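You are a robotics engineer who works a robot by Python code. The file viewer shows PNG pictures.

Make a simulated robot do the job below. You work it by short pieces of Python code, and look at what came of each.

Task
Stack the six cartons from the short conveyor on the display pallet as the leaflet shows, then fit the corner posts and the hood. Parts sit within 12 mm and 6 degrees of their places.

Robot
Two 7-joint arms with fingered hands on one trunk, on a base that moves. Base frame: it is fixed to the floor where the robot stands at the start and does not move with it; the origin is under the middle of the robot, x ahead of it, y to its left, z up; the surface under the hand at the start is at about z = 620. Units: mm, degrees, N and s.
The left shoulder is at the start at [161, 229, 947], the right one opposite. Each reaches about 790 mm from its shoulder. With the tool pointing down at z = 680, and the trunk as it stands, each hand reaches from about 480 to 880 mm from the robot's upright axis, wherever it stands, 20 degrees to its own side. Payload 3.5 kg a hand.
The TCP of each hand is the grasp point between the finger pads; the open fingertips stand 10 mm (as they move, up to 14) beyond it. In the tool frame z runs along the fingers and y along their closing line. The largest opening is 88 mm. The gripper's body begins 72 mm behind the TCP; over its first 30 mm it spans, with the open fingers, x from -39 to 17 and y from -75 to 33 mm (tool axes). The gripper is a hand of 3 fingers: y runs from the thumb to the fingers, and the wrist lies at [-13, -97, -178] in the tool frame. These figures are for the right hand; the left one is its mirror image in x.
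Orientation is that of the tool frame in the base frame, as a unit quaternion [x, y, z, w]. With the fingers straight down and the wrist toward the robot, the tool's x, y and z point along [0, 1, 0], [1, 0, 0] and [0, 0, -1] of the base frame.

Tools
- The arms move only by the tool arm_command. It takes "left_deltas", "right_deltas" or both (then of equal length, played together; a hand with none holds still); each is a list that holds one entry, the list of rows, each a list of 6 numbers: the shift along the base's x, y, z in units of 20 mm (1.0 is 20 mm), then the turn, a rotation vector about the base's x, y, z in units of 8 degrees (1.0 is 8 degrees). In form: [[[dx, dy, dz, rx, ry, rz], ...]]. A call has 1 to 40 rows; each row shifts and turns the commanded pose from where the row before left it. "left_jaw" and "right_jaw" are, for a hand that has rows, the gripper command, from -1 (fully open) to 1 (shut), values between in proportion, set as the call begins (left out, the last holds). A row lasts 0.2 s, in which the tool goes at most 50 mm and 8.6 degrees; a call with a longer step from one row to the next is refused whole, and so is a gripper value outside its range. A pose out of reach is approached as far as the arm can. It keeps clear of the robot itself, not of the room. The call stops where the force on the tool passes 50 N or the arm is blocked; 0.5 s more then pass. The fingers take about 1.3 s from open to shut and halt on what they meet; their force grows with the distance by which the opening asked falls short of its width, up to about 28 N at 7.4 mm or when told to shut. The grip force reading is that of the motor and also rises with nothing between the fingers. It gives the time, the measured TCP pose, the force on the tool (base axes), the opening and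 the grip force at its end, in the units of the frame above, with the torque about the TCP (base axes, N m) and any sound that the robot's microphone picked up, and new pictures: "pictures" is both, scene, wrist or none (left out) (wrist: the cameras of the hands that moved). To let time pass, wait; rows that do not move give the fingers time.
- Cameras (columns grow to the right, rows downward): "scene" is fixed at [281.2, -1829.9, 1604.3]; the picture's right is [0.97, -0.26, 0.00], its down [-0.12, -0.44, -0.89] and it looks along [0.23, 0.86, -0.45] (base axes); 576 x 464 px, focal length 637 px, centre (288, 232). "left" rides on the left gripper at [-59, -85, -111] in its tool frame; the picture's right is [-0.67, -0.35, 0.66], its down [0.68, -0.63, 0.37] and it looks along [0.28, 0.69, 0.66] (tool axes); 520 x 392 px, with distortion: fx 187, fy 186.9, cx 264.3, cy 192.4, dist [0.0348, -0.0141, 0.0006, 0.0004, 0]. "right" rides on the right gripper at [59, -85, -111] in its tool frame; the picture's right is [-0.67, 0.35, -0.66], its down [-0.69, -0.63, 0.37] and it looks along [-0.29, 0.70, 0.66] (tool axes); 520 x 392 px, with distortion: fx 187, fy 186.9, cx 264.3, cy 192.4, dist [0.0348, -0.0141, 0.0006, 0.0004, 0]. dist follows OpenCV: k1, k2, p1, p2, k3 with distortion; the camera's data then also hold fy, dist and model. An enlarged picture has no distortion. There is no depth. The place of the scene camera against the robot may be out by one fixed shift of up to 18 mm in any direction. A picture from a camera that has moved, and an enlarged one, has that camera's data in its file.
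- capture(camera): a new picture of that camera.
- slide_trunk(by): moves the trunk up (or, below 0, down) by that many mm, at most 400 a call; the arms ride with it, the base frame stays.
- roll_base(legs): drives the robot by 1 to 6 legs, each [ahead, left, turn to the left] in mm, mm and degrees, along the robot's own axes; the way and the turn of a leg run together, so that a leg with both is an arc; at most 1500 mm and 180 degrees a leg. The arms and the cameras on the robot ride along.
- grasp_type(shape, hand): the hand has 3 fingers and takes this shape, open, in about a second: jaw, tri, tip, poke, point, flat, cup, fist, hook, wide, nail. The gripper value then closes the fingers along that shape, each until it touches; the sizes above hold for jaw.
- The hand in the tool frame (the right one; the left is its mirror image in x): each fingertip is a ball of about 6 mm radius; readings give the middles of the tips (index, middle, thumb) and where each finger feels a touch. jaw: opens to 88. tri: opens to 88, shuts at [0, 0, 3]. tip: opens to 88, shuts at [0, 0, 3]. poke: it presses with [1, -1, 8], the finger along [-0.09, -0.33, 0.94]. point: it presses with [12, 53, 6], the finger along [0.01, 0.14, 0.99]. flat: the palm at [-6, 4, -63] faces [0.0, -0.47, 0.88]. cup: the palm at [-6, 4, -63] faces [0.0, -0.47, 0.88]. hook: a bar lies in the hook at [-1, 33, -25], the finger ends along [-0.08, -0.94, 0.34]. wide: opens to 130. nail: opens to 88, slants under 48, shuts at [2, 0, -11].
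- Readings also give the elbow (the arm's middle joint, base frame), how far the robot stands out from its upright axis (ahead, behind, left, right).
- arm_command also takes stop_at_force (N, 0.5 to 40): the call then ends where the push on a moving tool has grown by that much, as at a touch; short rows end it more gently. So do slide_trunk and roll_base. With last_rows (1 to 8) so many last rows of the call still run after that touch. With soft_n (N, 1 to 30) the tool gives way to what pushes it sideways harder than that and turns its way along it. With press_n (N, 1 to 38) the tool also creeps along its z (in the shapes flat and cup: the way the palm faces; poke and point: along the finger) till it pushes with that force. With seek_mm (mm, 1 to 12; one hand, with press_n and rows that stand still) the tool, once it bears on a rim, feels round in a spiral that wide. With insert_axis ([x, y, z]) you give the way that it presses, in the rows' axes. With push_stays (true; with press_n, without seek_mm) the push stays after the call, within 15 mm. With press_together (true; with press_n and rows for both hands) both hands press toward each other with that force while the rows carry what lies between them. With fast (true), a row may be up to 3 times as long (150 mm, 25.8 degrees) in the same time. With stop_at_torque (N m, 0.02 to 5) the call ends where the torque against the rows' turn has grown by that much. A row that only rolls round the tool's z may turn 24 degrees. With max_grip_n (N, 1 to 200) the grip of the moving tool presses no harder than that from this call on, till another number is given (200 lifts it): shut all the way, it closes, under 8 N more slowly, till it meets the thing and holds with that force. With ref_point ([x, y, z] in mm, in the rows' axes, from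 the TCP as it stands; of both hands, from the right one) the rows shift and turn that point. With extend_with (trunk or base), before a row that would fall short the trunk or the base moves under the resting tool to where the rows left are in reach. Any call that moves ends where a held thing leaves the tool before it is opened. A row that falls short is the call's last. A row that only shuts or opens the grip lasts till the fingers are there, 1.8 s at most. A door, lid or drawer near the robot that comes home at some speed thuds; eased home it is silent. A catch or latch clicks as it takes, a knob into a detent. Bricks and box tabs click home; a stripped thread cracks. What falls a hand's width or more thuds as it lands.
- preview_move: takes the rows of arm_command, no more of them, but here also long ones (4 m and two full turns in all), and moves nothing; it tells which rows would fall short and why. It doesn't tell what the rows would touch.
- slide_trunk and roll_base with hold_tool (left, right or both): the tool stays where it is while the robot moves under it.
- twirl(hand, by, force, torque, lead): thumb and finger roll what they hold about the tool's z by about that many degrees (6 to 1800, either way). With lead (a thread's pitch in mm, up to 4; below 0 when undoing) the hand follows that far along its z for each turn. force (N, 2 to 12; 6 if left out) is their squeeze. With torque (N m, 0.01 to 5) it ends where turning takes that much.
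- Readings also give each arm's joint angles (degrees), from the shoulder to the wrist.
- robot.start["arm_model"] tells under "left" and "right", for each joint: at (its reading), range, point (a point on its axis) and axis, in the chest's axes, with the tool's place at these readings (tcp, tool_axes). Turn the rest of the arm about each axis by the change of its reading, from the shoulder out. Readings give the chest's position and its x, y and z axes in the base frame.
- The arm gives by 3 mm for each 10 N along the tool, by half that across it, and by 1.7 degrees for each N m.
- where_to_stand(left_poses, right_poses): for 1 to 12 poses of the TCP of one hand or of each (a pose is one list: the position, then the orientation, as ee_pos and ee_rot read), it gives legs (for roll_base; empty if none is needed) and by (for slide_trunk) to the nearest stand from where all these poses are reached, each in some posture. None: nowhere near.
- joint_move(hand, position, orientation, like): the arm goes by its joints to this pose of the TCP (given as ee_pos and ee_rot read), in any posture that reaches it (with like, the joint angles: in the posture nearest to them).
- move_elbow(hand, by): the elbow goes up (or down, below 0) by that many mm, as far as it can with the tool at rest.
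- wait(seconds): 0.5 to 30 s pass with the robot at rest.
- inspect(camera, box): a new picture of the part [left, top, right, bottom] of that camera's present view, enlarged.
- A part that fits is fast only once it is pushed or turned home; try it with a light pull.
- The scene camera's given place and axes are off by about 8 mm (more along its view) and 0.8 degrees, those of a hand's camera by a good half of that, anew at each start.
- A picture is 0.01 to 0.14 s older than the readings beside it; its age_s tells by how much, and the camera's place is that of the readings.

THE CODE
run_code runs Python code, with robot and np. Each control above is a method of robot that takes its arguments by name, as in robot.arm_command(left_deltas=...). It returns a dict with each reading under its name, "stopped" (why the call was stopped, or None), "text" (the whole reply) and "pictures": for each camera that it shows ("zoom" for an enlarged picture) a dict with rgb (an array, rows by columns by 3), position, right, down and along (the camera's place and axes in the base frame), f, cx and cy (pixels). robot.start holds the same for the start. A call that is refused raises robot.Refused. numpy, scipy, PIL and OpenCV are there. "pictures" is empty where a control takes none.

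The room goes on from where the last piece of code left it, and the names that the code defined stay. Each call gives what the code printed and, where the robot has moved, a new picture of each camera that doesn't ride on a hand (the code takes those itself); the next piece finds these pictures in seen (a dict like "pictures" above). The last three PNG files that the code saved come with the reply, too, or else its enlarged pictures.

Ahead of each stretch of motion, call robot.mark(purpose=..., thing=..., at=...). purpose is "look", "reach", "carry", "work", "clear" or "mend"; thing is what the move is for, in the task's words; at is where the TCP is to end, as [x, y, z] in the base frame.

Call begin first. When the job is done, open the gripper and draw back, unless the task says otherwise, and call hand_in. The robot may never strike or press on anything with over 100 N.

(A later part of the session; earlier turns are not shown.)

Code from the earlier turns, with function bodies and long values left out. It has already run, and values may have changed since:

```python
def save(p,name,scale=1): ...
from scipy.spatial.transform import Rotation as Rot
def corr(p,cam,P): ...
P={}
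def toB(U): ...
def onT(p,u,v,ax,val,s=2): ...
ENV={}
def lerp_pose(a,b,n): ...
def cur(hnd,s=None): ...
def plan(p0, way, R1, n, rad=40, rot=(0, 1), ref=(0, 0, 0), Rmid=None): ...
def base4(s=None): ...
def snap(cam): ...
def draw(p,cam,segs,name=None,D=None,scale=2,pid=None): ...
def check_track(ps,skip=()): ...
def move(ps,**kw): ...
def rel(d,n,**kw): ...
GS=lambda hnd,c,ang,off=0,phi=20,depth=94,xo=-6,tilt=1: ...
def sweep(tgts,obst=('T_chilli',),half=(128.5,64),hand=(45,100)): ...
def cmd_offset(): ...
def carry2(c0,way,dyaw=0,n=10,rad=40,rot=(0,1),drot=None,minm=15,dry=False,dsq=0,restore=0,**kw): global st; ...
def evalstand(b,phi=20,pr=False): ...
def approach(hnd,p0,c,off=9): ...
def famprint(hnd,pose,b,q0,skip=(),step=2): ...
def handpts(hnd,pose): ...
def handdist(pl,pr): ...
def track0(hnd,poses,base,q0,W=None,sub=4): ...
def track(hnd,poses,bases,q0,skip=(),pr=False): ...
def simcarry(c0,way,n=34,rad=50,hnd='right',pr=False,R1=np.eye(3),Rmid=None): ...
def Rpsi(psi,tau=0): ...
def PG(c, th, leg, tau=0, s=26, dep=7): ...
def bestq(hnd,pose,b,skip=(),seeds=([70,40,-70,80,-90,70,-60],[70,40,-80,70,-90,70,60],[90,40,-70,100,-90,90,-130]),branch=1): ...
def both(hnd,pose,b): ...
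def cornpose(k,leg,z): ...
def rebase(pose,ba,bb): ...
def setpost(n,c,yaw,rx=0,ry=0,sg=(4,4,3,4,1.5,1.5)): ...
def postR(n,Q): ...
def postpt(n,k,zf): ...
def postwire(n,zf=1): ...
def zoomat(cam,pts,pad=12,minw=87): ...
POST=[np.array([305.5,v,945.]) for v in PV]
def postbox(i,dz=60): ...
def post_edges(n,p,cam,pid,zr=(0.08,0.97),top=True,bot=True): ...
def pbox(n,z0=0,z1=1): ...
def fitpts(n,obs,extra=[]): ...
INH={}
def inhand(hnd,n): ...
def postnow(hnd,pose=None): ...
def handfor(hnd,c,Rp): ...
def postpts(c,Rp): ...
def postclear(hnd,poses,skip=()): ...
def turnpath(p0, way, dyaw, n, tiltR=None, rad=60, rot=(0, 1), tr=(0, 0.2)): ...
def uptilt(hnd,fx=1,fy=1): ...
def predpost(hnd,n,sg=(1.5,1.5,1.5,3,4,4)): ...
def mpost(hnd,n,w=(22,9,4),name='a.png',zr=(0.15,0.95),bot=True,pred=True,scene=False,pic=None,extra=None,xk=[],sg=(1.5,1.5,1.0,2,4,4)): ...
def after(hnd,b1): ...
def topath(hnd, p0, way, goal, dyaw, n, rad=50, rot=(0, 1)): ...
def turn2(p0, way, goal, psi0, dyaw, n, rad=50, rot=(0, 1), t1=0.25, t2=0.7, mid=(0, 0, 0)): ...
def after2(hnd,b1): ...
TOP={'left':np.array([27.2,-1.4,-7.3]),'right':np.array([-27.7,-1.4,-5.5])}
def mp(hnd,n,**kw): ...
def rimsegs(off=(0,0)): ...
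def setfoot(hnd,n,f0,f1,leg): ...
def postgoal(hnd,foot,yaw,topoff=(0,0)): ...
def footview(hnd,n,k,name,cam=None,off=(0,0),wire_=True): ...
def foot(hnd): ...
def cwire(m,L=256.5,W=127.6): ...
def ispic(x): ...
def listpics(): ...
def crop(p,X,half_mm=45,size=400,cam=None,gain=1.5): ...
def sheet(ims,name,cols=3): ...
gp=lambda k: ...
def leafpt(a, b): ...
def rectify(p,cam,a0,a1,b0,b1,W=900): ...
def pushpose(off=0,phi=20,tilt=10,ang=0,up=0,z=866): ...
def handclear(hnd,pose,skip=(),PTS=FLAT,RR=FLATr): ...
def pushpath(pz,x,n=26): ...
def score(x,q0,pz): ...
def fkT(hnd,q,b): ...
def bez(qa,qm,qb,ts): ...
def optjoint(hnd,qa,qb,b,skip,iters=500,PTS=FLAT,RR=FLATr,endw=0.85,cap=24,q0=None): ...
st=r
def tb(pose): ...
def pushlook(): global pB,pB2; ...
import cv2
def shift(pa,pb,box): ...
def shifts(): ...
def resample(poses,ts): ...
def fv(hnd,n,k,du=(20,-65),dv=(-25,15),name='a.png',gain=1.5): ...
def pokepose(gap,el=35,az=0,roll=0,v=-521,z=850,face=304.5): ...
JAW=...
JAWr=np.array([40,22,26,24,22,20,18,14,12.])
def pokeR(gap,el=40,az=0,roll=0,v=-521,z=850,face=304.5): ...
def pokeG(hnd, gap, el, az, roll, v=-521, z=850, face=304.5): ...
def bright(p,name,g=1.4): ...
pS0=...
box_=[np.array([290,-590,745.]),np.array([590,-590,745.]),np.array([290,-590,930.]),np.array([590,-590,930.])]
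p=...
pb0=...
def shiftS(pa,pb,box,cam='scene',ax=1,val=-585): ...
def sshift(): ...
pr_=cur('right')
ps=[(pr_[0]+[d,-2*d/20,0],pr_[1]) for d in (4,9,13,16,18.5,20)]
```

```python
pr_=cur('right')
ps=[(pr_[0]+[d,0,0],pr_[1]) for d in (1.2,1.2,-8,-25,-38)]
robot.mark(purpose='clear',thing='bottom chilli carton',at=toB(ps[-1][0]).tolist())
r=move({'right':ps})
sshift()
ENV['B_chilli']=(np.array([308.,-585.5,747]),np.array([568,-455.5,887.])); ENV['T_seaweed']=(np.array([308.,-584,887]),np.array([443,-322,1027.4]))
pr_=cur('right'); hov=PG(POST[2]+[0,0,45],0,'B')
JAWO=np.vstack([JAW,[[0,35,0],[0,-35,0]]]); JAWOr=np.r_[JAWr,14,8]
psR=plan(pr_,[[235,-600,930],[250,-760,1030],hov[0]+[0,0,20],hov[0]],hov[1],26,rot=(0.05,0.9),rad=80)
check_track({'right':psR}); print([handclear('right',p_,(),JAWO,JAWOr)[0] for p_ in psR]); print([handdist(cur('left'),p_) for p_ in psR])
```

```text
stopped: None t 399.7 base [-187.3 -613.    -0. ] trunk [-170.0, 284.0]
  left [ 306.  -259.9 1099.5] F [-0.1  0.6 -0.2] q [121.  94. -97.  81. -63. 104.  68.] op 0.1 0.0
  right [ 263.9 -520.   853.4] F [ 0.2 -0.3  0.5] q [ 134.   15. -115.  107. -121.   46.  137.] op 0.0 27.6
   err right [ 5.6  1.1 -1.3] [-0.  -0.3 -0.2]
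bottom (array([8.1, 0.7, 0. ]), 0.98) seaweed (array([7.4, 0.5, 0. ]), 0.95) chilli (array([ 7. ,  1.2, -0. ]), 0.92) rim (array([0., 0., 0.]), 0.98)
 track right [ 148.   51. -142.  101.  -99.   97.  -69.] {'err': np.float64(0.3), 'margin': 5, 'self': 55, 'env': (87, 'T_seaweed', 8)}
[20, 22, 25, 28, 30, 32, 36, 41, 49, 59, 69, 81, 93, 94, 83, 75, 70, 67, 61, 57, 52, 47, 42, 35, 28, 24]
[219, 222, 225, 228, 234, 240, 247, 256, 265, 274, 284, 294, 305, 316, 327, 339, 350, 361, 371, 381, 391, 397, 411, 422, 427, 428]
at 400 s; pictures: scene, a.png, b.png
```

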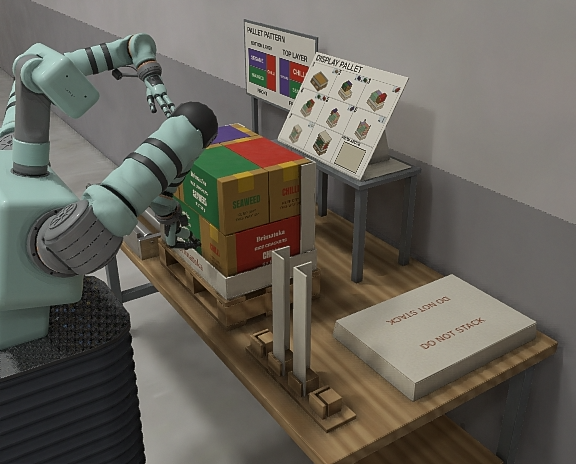

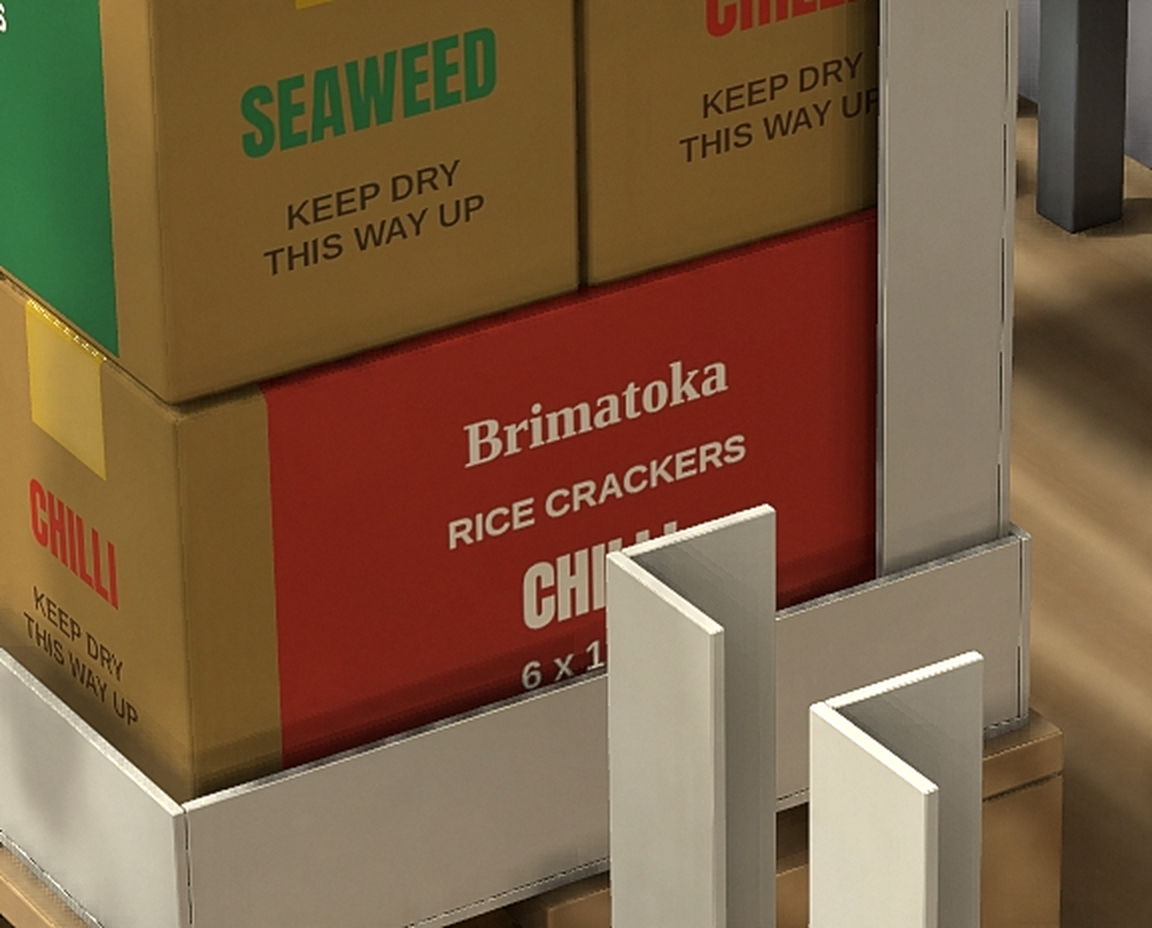

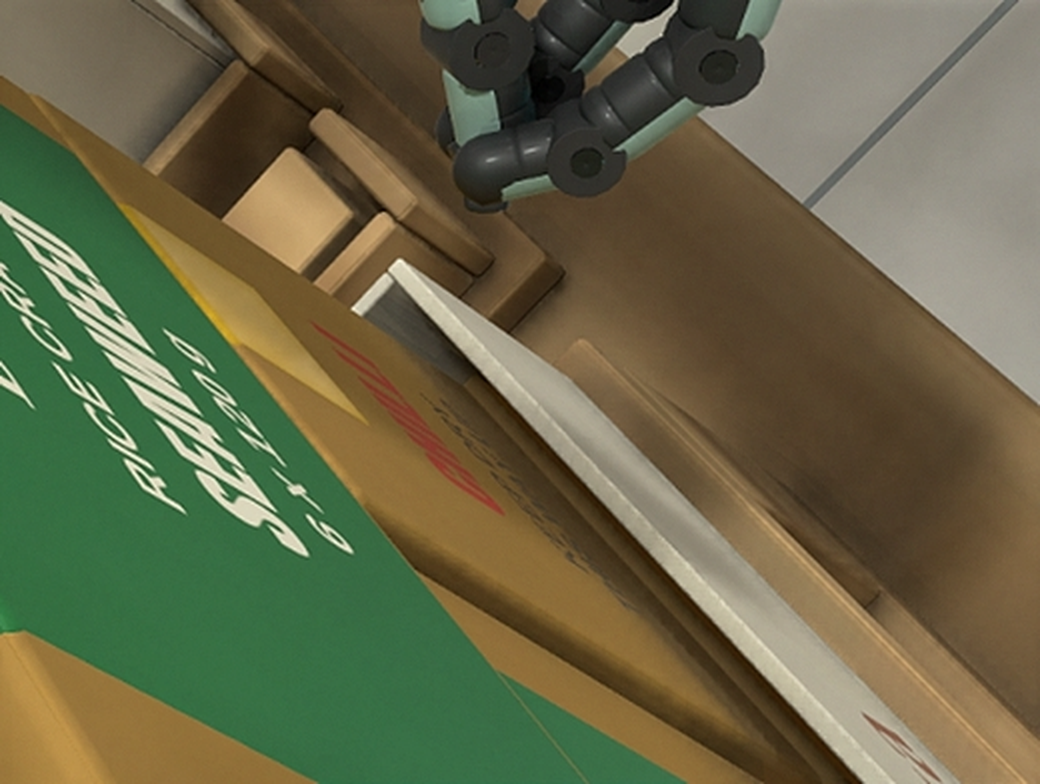

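```python
move({'right':psR},dry=True)
q,i1=track('right',psR,[base4()]*len(psR),st['right_joint angles'],pr=True)
gk=PG(POST[2],0,'B')
gFR=cornpose('FR','B',1105)
ps2=lerp_pose(hov,gk,3)+lerp_pose(gk,hov,3)+plan(hov,[[255,-880,1040],[240,-700,1100],gFR[0]],gFR[1],14)
q2,i2=track('right',ps2,[base4()]*len(ps2),q,pr=True); print(i2)
```

```text
every row is in reach
right fingertips at the last pose, as now bent (base frame): [[609.0, -727.0, 981.0], [596.0, -733.0, 981.0], [603.0, -732.0, 983.0]]
[ 135.   16. -115.  108. -121.   47.  137.] 0 55 (101, 'T_seaweed', 7) (87, 'T_seaweed', 8)
[ 135.   17. -115.  110. -121.   47.  137.] 0 56 (103, 'T_seaweed', 7) (89, 'T_seaweed', 8)
[ 137.   19. -115.  112. -120.   46.  135.] 0 58 (106, 'T_seaweed', 7) (91, 'T_seaweed', 8)
[ 139.   23. -116.  115. -113.   44.  126.] 0 61 (105, 'T_seaweed', 7) (91, 'T_seaweed', 8)
[ 141.   26. -116.  117. -104.   43.  113.] 0 66 (106, 'T_seaweed', 7) (89, 'T_seaweed', 8)
[ 142.   30. -116.  118.  -96.   44.   98.] 0 72 (109, 'T_seaweed', 7) (88, 'T_seaweed', 8)
[ 142.   35. -115.  119.  -89.   47.   83.] 0 78 (114, 'T_seaweed', 7) (90, 'T_seaweed', 8)
[ 143.   38. -114.  120.  -84.   52.   69.] 0 85 (120, 'T_seaweed', 7) (94, 'T_seaweed', 8)
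[ 143.   42. -114.  120.  -80.   57.   56.] 0 91 (127, 'T_seaweed', 7) (100, 'T_seaweed', 8)
[ 144.   45. -114.  119.  -77.   63.   44.] 0 96 (135, 'T_seaweed', 7) (107, 'T_seaweed', 8)
[ 145.   47. -115.  118.  -75.   68.   32.] 0 100 (144, 'T_seaweed', 7) (115, 'T_seaweed', 8)
[ 146.   49. -116.  117.  -75.   74.   20.] 0 103 (153, 'T_seaweed', 7) (125, 'T_seaweed', 8)
[ 147.   51. -117.  116.  -75.   80.    9.] 0 106 (162, 'T_seaweed', 7) (136, 'T_seaweed', 8)
[ 149.   52. -119.  115.  -76.   86.   -1.] 0 108 (171, 'T_seaweed', 7) (146, 'T_seaweed', 8)
[ 150.   53. -121.  114.  -77.   91.  -12.] 0 109 (178, 'T_seaweed', 7) (156, 'T_seaweed', 8)
[ 152.   53. -124.  112.  -80.   95.  -22.] 0 110 (184, 'T_seaweed', 7) (165, 'T_seaweed', 8)
[ 153.   53. -127.  111.  -82.   98.  -32.] 0 110 (188, 'T_seaweed', 7) (173, 'T_seaweed', 8)
[ 153.   53. -129.  109.  -85.  101.  -41.] 0 110 (191, 'T_seaweed', 7) (179, 'T_seaweed', 8)
[ 154.   52. -132.  108.  -88.  102.  -49.] 0 109 (191, 'T_seaweed', 7) (182, 'post1', 8)
[ 153.   51. -135.  106.  -91.  102.  -57.] 0 108 (190, 'T_seaweed', 7) (174, 'post1', 8)
[ 153.   51. -138.  105.  -94.  102.  -63.] 0 106 (189, 'T_seaweed', 7) (165, 'post1', 8)
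[ 152.   50. -140.  104.  -97.  101.  -69.] 0 105 (189, 'T_seaweed', 7) (156, 'post1', 8)
[ 151.   51. -141.  102.  -97.   99.  -70.] 0 107 (187, 'post1', 7) (150, 'post1', 8)
[ 150.   51. -142.  101.  -98.   98.  -70.] 0 109 (180, 'post1', 7) (144, 'post1', 8)
[ 148.   51. -142.  101.  -99.   97.  -70.] 0 109 (173, 'post1', 7) (137, 'post1', 8)
[ 148.   51. -142.  101.  -99.   97.  -69.] 0 110 (168, 'post1', 7) (132, 'post1', 8)
[ 146.   51. -141.  102.  -99.   95.  -67.] 0 110 (153, 'post1', 7) (117, 'post1', 8)
[ 144.   51. -141.  102. -100.   94.  -64.] 0 110 (138, 'post1', 7) (102, 'post1', 8)
[ 142.   50. -141.  102. -101.   92.  -62.] 0 110 (123, 'post1', 7) (87, 'post1', 8)
[ 144.   51. -141.  102. -100.   94.  -64.] 0 110 (138, 'post1', 7) (102, 'post1', 8)
[ 146.   51. -141.  102.  -99.   95.  -67.] 0 110 (153, 'post1', 7) (117, 'post1', 8)
[ 148.   51. -142.  101.  -99.   97.  -69.] 0 110 (168, 'post1', 7) (132, 'post1', 8)
[ 150.   53. -142.  104. -100.   96.  -70.] 0 111 (175, 'post1', 7) (139, 'post1', 8)
[ 155.   56. -143.  111. -101.   96.  -71.] 0 116 (191, 'post1', 7) (155, 'post1', 8)
[ 162.   60. -144.  119. -103.   95.  -74.] 0 124 (219, 'post1', 7) (180, 'post1', 9)
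[ 167.   61. -142.  123. -103.   96.  -78.] 0 126 (243, 'T_seaweed', 7) (196, 'T_seaweed', 9)
[ 168.   59. -137.  124. -101.   94.  -80.] 0 123 (242, 'T_seaweed', 7) (184, 'T_seaweed', 9)
[ 169.   57. -133.  124.  -99.   93.  -83.] 0 119 (243, 'T_seaweed', 7) (179, 'T_seaweed', 9)
[ 169.   54. -129.  123.  -98.   91.  -87.] 0 107 (246, 'T_seaweed', 7) (181, 'T_seaweed', 9)
[ 169.   52. -124.  121.  -96.   90.  -90.] 0 90 (251, 'T_seaweed', 7) (191, 'T_seaweed', 9)
[ 168.   49. -121.  117.  -95.   87.  -94.] 0 80 (251, 'T_seaweed', 7) (198, 'T_seaweed', 9)
[ 165.   46. -118.  113.  -95.   84.  -98.] 0 81 (244, 'T_seaweed', 7) (199, 'T_seaweed', 9)
[ 162.   42. -115.  108.  -95.   80. -103.] 0 87 (235, 'T_seaweed', 7) (192, 'T_seaweed', 8)
[ 159.   39. -113.  103.  -95.   77. -108.] 0 83 (227, 'T_seaweed', 7) (182, 'T_seaweed', 8)
[ 157.   37. -112.   99.  -95.   74. -112.] 0 78 (222, 'T_seaweed', 7) (178, 'T_seaweed', 8)
[ 156.   36. -111.   97.  -94.   73. -115.] 0 76 (220, 'T_seaweed', 7) (176, 'T_seaweed', 8)
{'err': np.float64(0.3), 'margin': 1, 'self': 76, 'env': (87, 'post1', 8)}
at 400 s; pictures: scene
```

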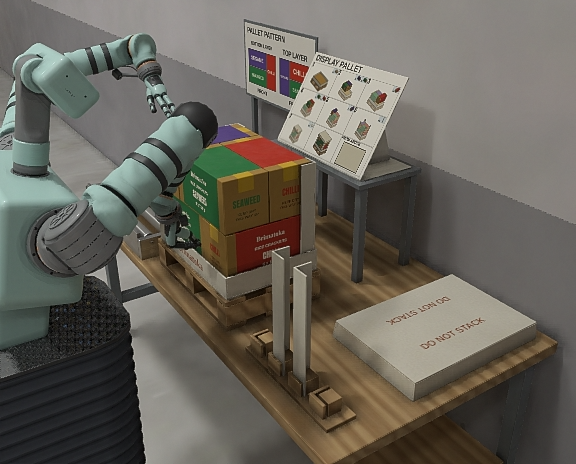

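```python
robot.mark(purpose='reach',thing='front-right corner post',at=toB(gk[0]).tolist())
r=move({'right':psR},right_jaw=0.2)
print(st['right_fingertips'])
keys=setpost('p2',POST[2],0,sg=(5,5,1.5,1.5,1,1))
p=zoomat('right',pbox('p2',0,0.5),pad=20); 
draw(p,'right',postwire('p2'),'a.png'); save(p,'b.png',2); save(snap('right'),'c.png',2)
```

```text
stopped: None t 405.8 base [-187.3 -613.    -0. ] trunk [-170.0, 284.0]
  left [ 305.6 -261.  1099.1] F [ 0.7  0.3 -0.7] q [120.  95. -97.  81. -63. 104.  68.] op 0.1 0.1
  right [ 333.1 -885.4  982.9] F [-0.7 -0.2  0.2] q [ 138.   57. -128.  101. -112.  109.  -72.] op 33.9 0.0
   err right [ 1.6  0.1 -0.1] [ 0.1  0.3 -0.3]
[[4.7, 23.1, 3.3], [-8.7, 23.9, 3.1], [0.5, -25.1, 3.4]]
at 406 s; pictures: scene, a.png, b.png, c.png
```

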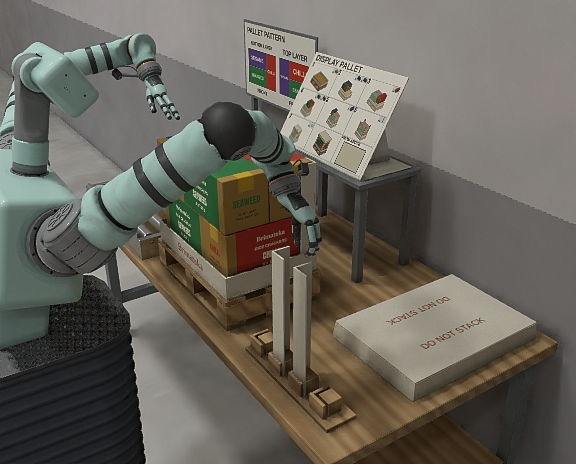

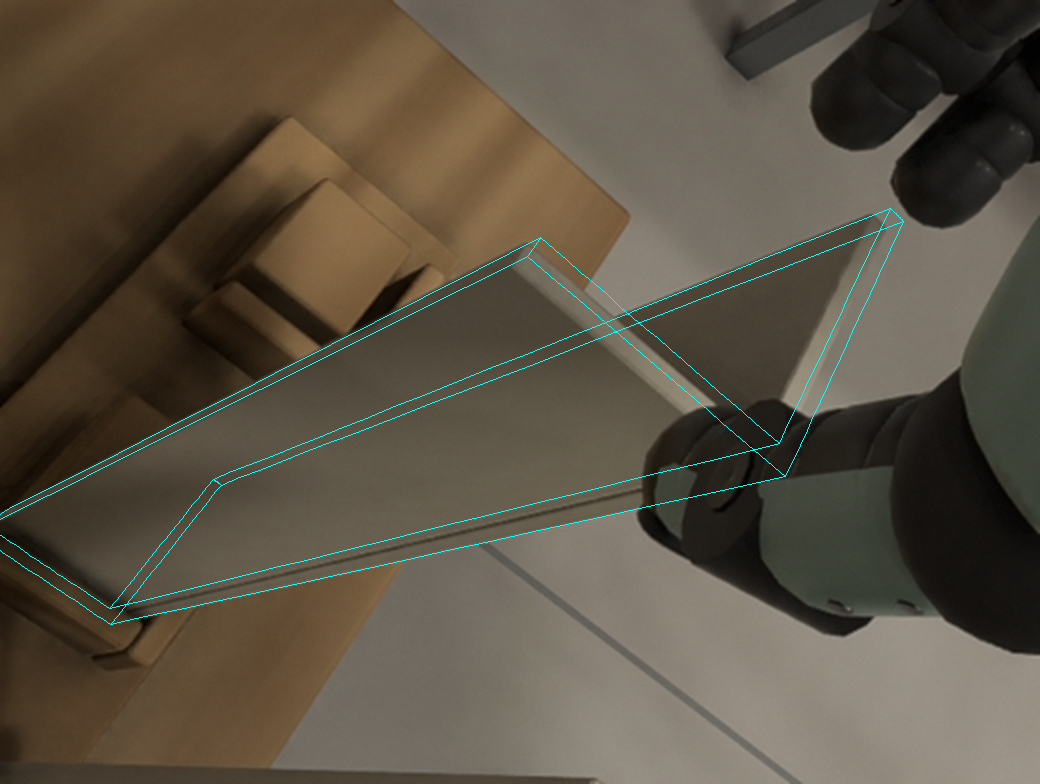

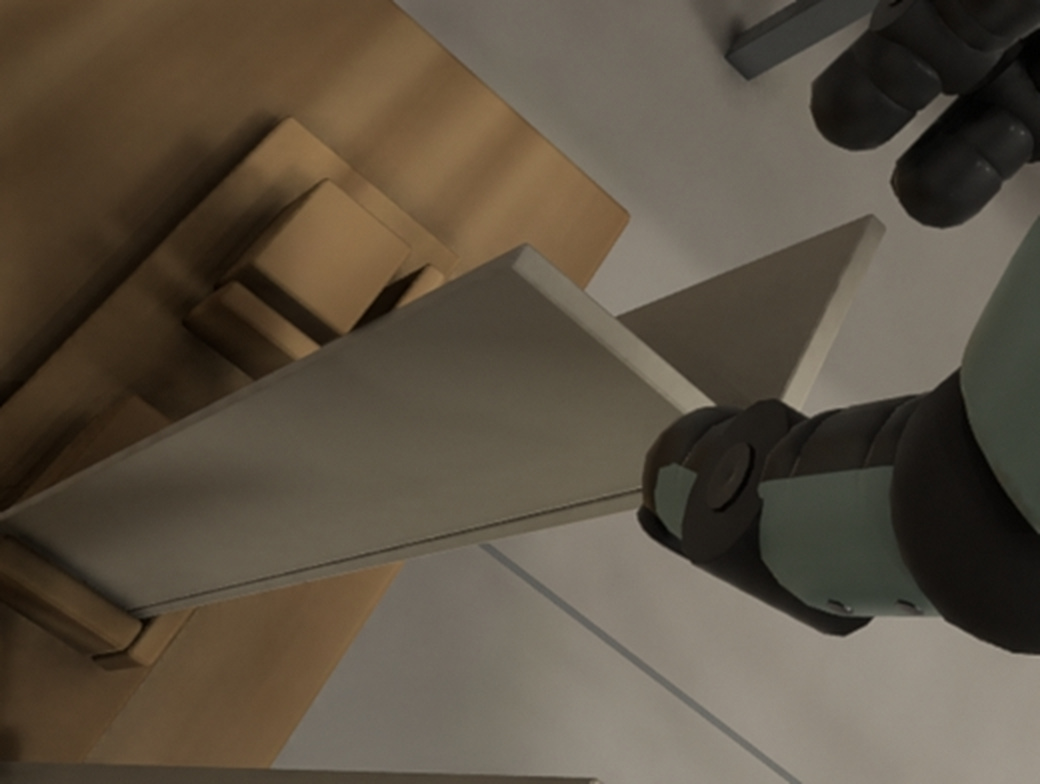

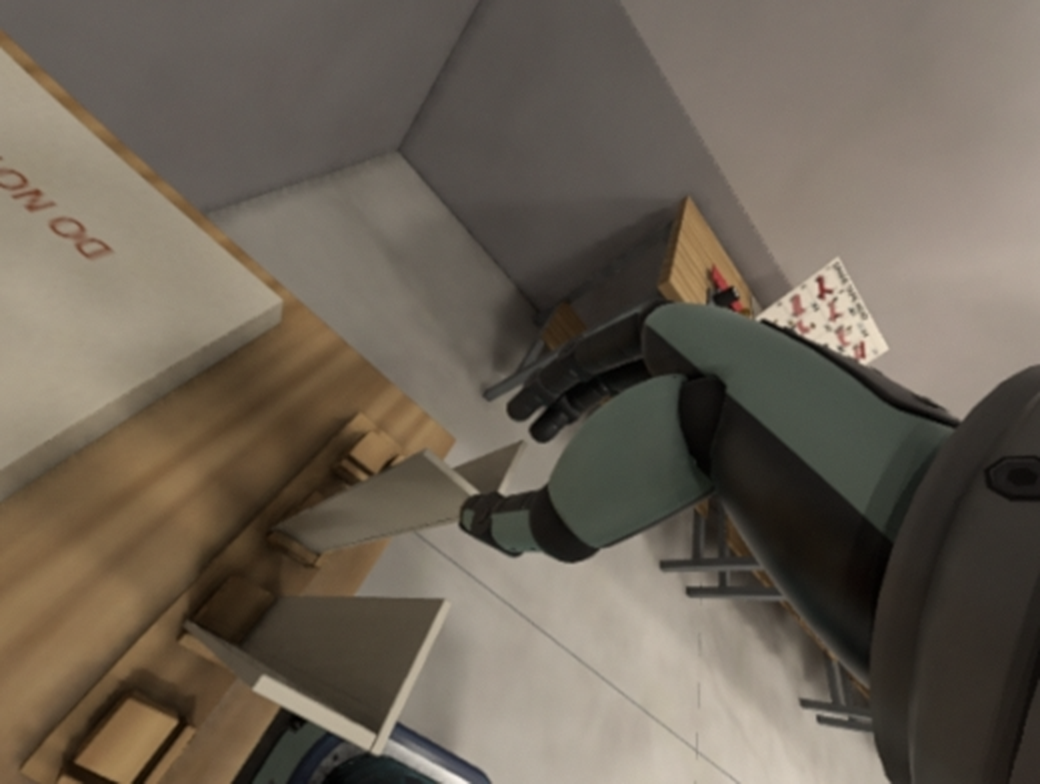

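```python
pc=corr(p,'right',P)
for nm,uv in [('B end outer',(513,266)),('B end inner',(526,244)),('A end inner',(872,214)),('A end outer',(886,229))]: print(nm,onT(pc,*uv,2,945),onT(pc,*uv,2,943))
hoodpics=[('right',snap('right')),('right',zoomat('right',[np.array([511,-1061,669.]),np.array([511,-900,619.]),np.array([700,-1061,669.])],pad=10))]
Bend=onT(pc,513,266,2,944); Aend=onT(pc,886,229,2,944)
c2=np.array([(Bend[0]-44.5+Aend[0])/2,(Bend[1]+Aend[1]+44.5)/2,944.]); print(c2)
pr_=cur('right'); gk=PG(c2,0,'B'); gk=(gk[0]+[0,-2.5,0],gk[1]); print(gk[0])
robot.mark(purpose='reach',thing='front-right corner post',at=toB(gk[0]).tolist())
r=move({'right':plan(pr_,[gk[0]],gk[1],6)})
p=zoomat('right',pbox('p2',0,0.15),pad=30); save(p,'a.png',2)
pc=corr(p,'right',P); pr_=cur('right'); print(pr_[0])
```

```text
B end outer [ 351.3 -881.8  945. ] [ 350.8 -882.9  943. ]
B end inner [ 351.6 -885.1  945. ] [ 351.1 -886.2  943. ]
A end inner [ 311.  -925.7  945. ] [ 309.9 -927.3  943. ]
A end outer [ 307.7 -925.5  945. ] [ 306.6 -927.1  943. ]
[ 306.8 -882.1  944. ]
[ 332.8 -886.1  937. ]
stopped: None t 407.4 base [-187.3 -613.    -0. ] trunk [-170.0, 284.0]
  left [ 305.7 -261.  1099.1] F [ 1.  -0.8 -0.7] q [120.  95. -97.  81. -63. 104.  68.] op 0.1 0.0
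  right [ 331.4 -887.2  937.4] F [ 0.1 -0.6  0.4] q [ 133.   56. -128.  103. -114.  104.  -65.] op 33.9 0.1
   err right [-1.4 -1.1  0.4] [ 0.1 -0.2  0.2]
[ 331.4 -887.2  937.4]
at 407 s; pictures: scene, a.png
```

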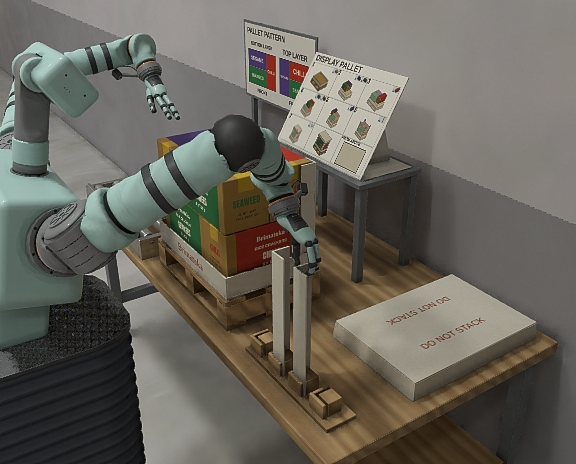

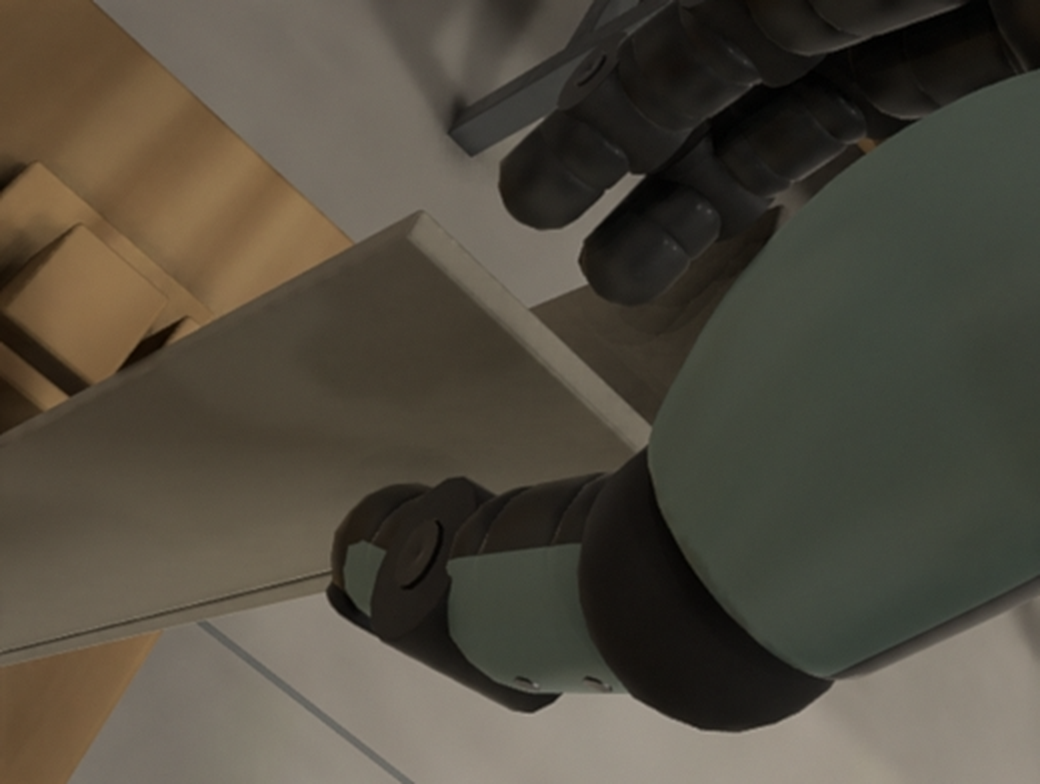

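```python
Bend=onT(pc,405,238,2,944); print(Bend)
r=move({'right':[pr_]*4},right_jaw=1.0)
pr_=cur('right')
p=zoomat('right',pbox('p2',0,0.15),pad=30); save(p,'b.png',2)
robot.mark(purpose='carry',thing='front-right corner post',at=toB(gFR[0]).tolist())
if st['right_grip_force']>20 and st.get('right_touch') and all(st['right_touch']):
    top=np.array([c2[0],c2[1],944.]); TOP['right']=pr_[1].T@(top-pr_[0]); INH['right']=(TOP['right'].copy(),pr_[1].T@np.eye(3)); print(TOP['right'])
    r=rel({'right':(0,0,55)},8,stop_at_force=10)
    predpost('right','R')
    p=zoomat('right',pbox('R'),pad=25); draw(p,'right',postwire('R'),'a.png')
    print(st['right_fingertips'])
```

```text
[ 353.4 -880.9  944. ]
stopped: None t 409.7 base [-187.3 -613.    -0. ] trunk [-170.0, 284.0]
  left [ 305.6 -261.  1099.2] F [0.5 0.7 0.2] q [120.  95. -97.  81. -63. 104.  68.] op 0.1 0.0
  right [ 331.4 -887.2  937.5] F [-0.3  0.2  0.9] q [ 133.   56. -128.  103. -114.  104.  -65.] op 0.1 28.5
  * left_mean force [-0.05, -0.12, 0.13]
  * right_mean force [-0.32, -0.09, 0.08]
  * right_touch [[4.9, 0.6, 4.0], [-4.4, 0.8, 2.5], [1.1, -2.3, 2.2]]
   err right [0.  0.  0.1] [-0.1 -0.1 -0. ]
[-24.5  -5.2  -6.7]
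stopped: None t 412.4 base [-187.3 -613.    -0. ] trunk [-170.0, 284.0]
  left [ 305.6 -261.  1099.1] F [-0.8  0.6 -0.5] q [120.  95. -97.  81. -63. 104.  68.] op 0.1 0.2
  right [ 331.6 -886.4  991.8] F [-0.7  0.5 -0.6] q [ 140.   57. -129.  101. -112.  109.  -72.] op 0.1 28.2
  * right_touch [[4.4, 0.9, 3.4], [-10.8, 1.5, 2.0], [1.0, -3.1, 1.9]]
[[4.4, 4.1, 4.0], [-10.8, 4.1, 1.9], [1.9, -5.9, 1.3]]
at 412 s; pictures: scene, b.png, a.png
```

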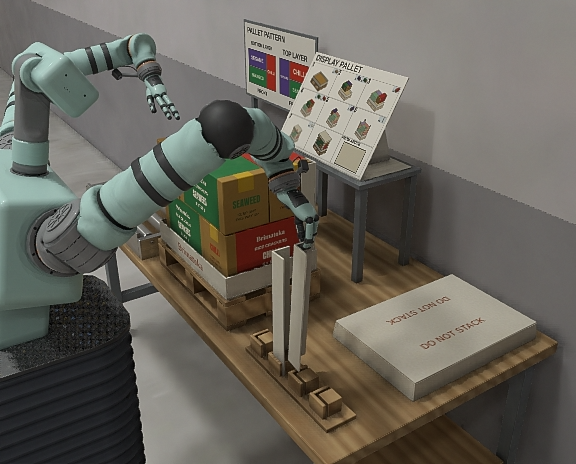

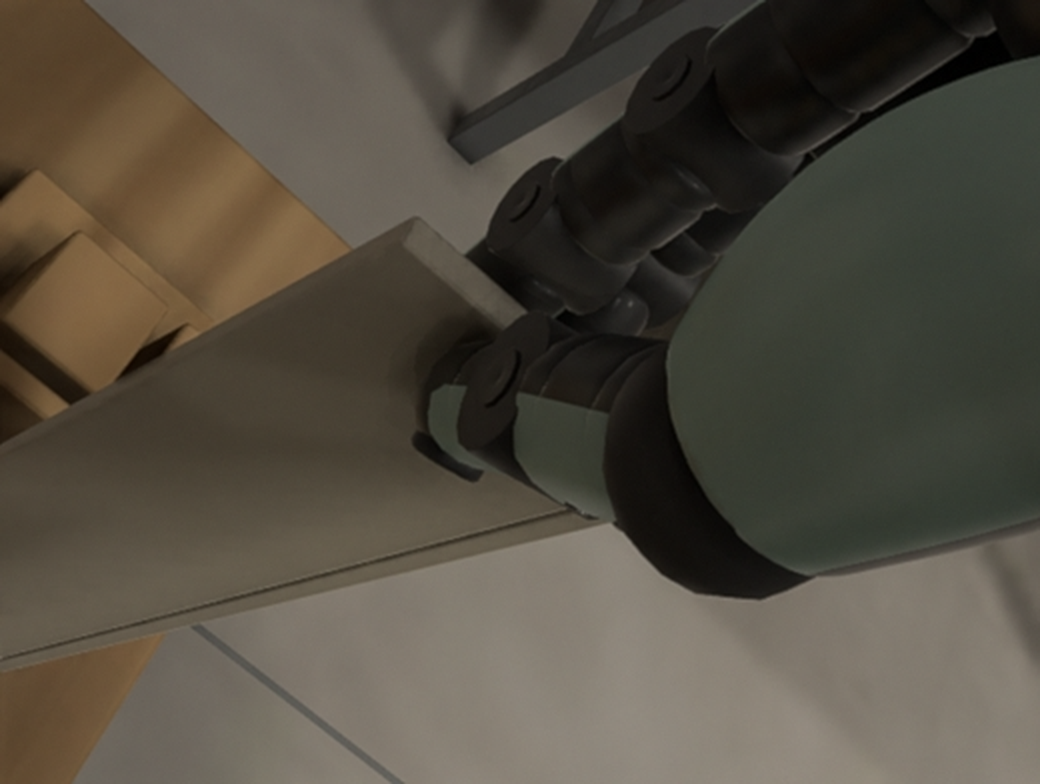

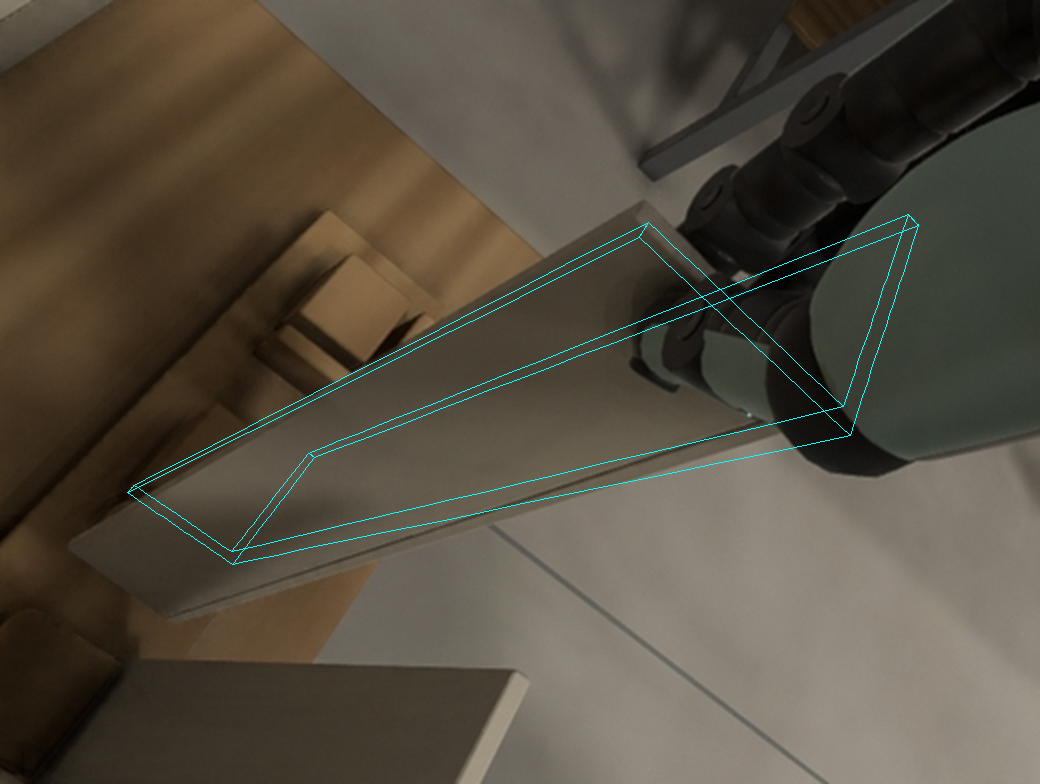

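```python
pc=corr(p,'right',P); pr_=cur('right')
f0=onT(pc,168,622,2,688.5); f1=onT(pc,68,547,2,688.5); print(f0,f1,np.linalg.norm(f1-f0))
e=onT(pc,634,217,2,998.3); print('top end',e)
d=(f1-f0)/np.linalg.norm(f1-f0); top=e-44.3*d; TOP['right']=pr_[1].T@(top-pr_[0]); print(TOP['right'])
setfoot('right','R',f0,f1,'B')
ENV.pop('post2',None)
gFR=postgoal('right',(297,-595,790),90)
print(gFR[0],np.degrees(Rot.from_matrix(Rpsi(0).T@gFR[1]).as_rotvec()))
for nm,way in [('behind',[[410,-893,1030],[425,-780,1085],[340,-660,1100],gFR[0]+[-4,-25,0]]),('front',[[235,-893,1030],[225,-760,1090],gFR[0]+[-20,-25,0]])]:
    psR=turn2(pr_,way,gFR,-90,90,28,rad=50,rot=(0.25,0.95),t1=0.25,t2=0.7,mid=np.degrees(Rot.from_matrix(uptilt('right')).as_rotvec())*[1,1,0])
    print(nm); check_track({'right':psR}); print([x[0] for x in postclear('right',psR)]); print([handclear('right',p_,(),JAW,JAWr)[0] for p_ in psR]);print([handdist(cur('left'),p_) for p_ in psR][-5:])
```

```text
[ 312.7 -856.2  688.5] [ 354.7 -858.5  688.5] 42.09057345061115
top end [ 354.2 -883.2  998.3]
[-21.5  -5.7  -6.6]
right top [ 310.  -880.8  998.3] foot [ 312.7 -856.2  688.3] yaw -3.2 lean in hand [-4.5 -0.2  0. ]
[ 301.9 -573.1 1094.8] [-4.5 -0.  -3.4]
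behind
 track right [ 149.   41. -101.  103. -111.   80. -112.] {'err': np.float64(0.1), 'margin': 15, 'self': 86, 'env': (143, 'post1', 8)}
[11, 14, 17, 21, 26, 34, 39, 42, 43, 45, 47, 46, 46, 49, 54, 54, 58, 67, 65, 50, 36, 23, 15, 3, 9, 11, 11, 9]
[54, 57, 61, 68, 78, 90, 101, 109, 117, 125, 133, 138, 144, 148, 149, 139, 129, 120, 112, 100, 90, 80, 71, 63, 60, 58, 58, 58]
[205, 198, 187, 179, 175]
front
 track right [ 149.   41. -101.  103. -111.   80. -113.] {'err': np.float64(0.1), 'margin': 8, 'self': 86, 'env': (142, 'post1', 8)}
[11, 14, 19, 23, 28, 35, 43, 49, 49, 52, 54, 56, 62, 72, 70, 65, 64, 69, 75, 58, 42, 29, 22, 19, 16, 14, 12, 9]
[53, 56, 59, 65, 73, 85, 96, 106, 114, 121, 128, 135, 142, 149, 155, 162, 156, 140, 124, 110, 96, 83, 73, 65, 61, 59, 58, 58]
[207, 192, 184, 178, 175]
at 412 s; pictures: none, as the robot has not moved
```

```python
way=[[240,-908,1035],[228,-760,1092],gFR[0]+[-20,-25,0]]
psR=turn2(pr_,way,gFR,-90,90,28,rad=50,rot=(0.25,0.95),t1=0.2,t2=0.7,mid=np.degrees(Rot.from_matrix(uptilt('right')).as_rotvec())*[1,1,0])
print([x[0] for x in postclear('right',psR)])
robot.mark(purpose='carry',thing='front-right corner post',at=toB(gFR[0]).tolist())
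r=move({'right':psR})
pF=fv('right','R','FR',du=(-30,15),dv=(-20,65))
pS=footview('right','R','FR','b.png',cam='scene')
p=zoomat('right',pbox('R'),pad=22); save(p,'c.png',2)
print(foot('right'),st['right_fingertips'])
```

```text
[12, 16, 24, 31, 39, 48, 54, 52, 48, 47, 50, 52, 57, 66, 68, 62, 61, 65, 76, 60, 43, 30, 22, 19, 16, 14, 13, 9]
stopped: None t 418.4 base [-187.3 -613.    -0. ] trunk [-170.0, 284.0]
  left [ 305.6 -260.9 1099.1] F [-0.2  0.5 -0.3] q [120.  94. -97.  81. -63. 104.  68.] op 0.1 0.2
  right [ 302.  -573.3 1095.8] F [ 0.6 -0.2 -1.6] q [ 142.   41.  -94.  104. -118.   87. -115.] op 0.1 27.9
  * right_touch [[4.8, -1.0, 2.4], [-8.4, 3.6, 2.3], [-1.0, -2.9, 2.0]]
   err right [ 0.1 -0.2  1. ] [-0.   0.1 -0.3]
[ 296.7 -595.4  791. ] [[4.6, 3.1, 3.5], [-8.5, 5.8, 3.2], [-2.5, -5.9, 2.0]]
at 418 s; pictures: scene, a.png, b.png, c.png
```

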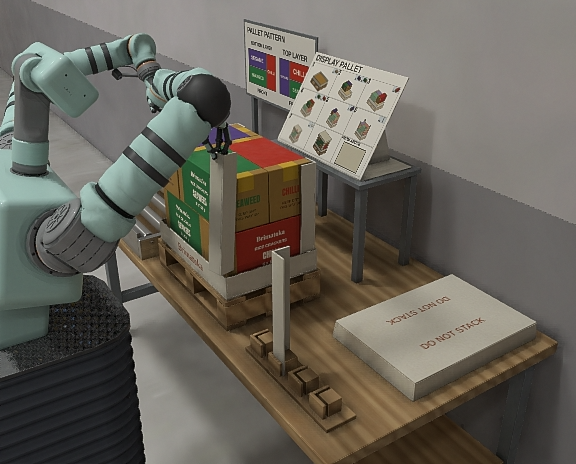

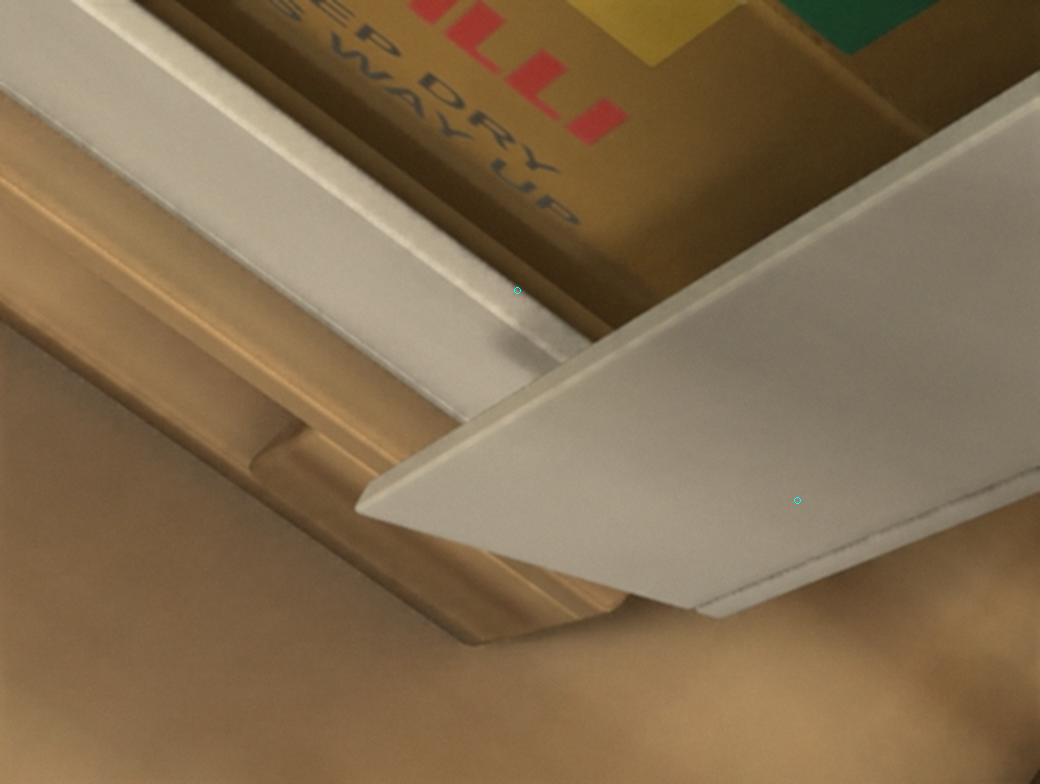

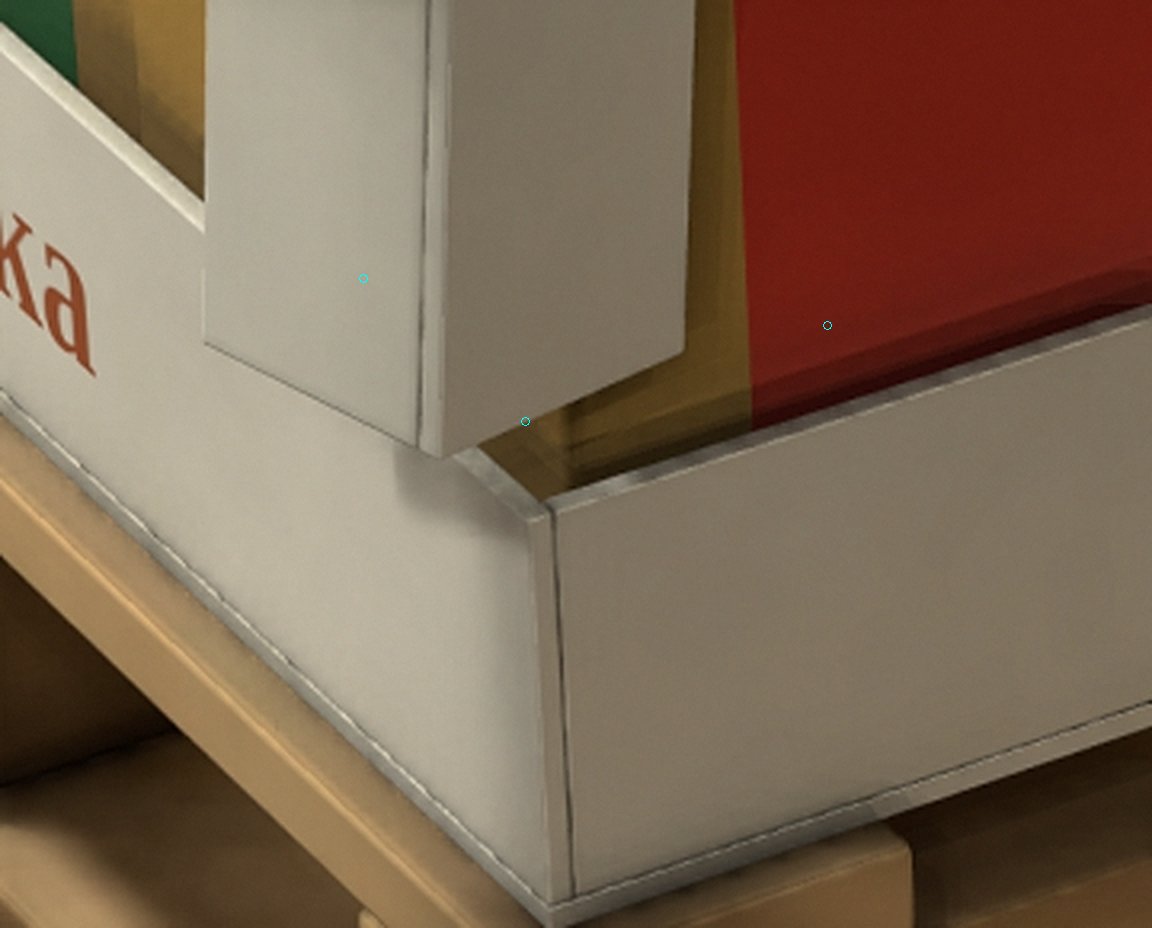

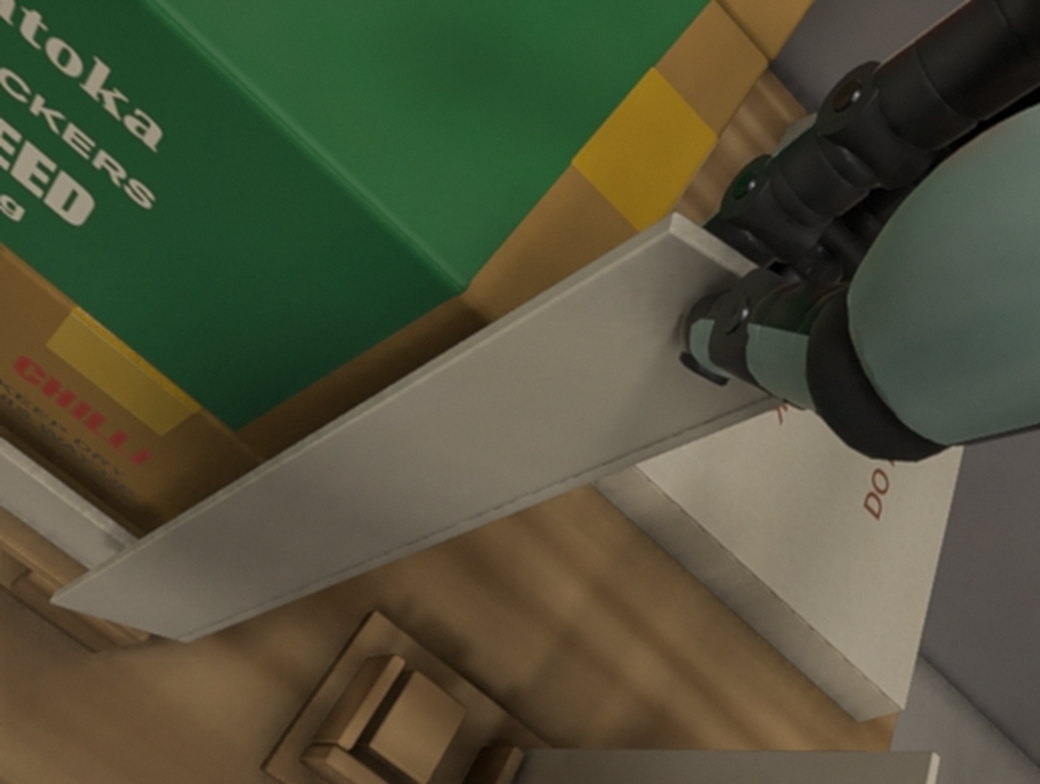

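```python
pc=corr(pF,'right',P); pr_=cur('right')
f0=onT(pc,719,618,2,791); f1=onT(pc,354,511,2,791); print(f0,f1,np.linalg.norm(f1-f0))
for uv in [(130,0),(592,343)]: print('rim',uv,onT(pc,*uv,2,775))
pcp=corr(p,'right',P); e=onT(pcp,668,232,2,1102.3); print('top end',e)
pcs=corr(pS,'scene',P)
print('scene rim inner corner',onT(pcs,543,500,2,775),'foot',onT(pcs,440,458,2,791),onT(pcs,203,343,2,791),onT(pcs,684,350,2,791))
pL=zoomat('left',pbox('R'),pad=10); draw(pL,'left',postwire('R'),'a.png')
```

```text
[ 282.2 -597.3  791. ] [ 270.3 -555.   791. ] 43.92577354447468
rim (130, 0) [ 300.5 -491.8  775. ]
rim (592, 343) [ 300.5 -563.4  775. ]
top end [ 291.7 -553.2 1102.3]
scene rim inner corner [ 301.4 -590.   775. ] foot [ 283.2 -597.3  791. ] [ 271.4 -553.8  791. ] [ 322.9 -590.6  791. ]
at 418 s; pictures: a.png
```

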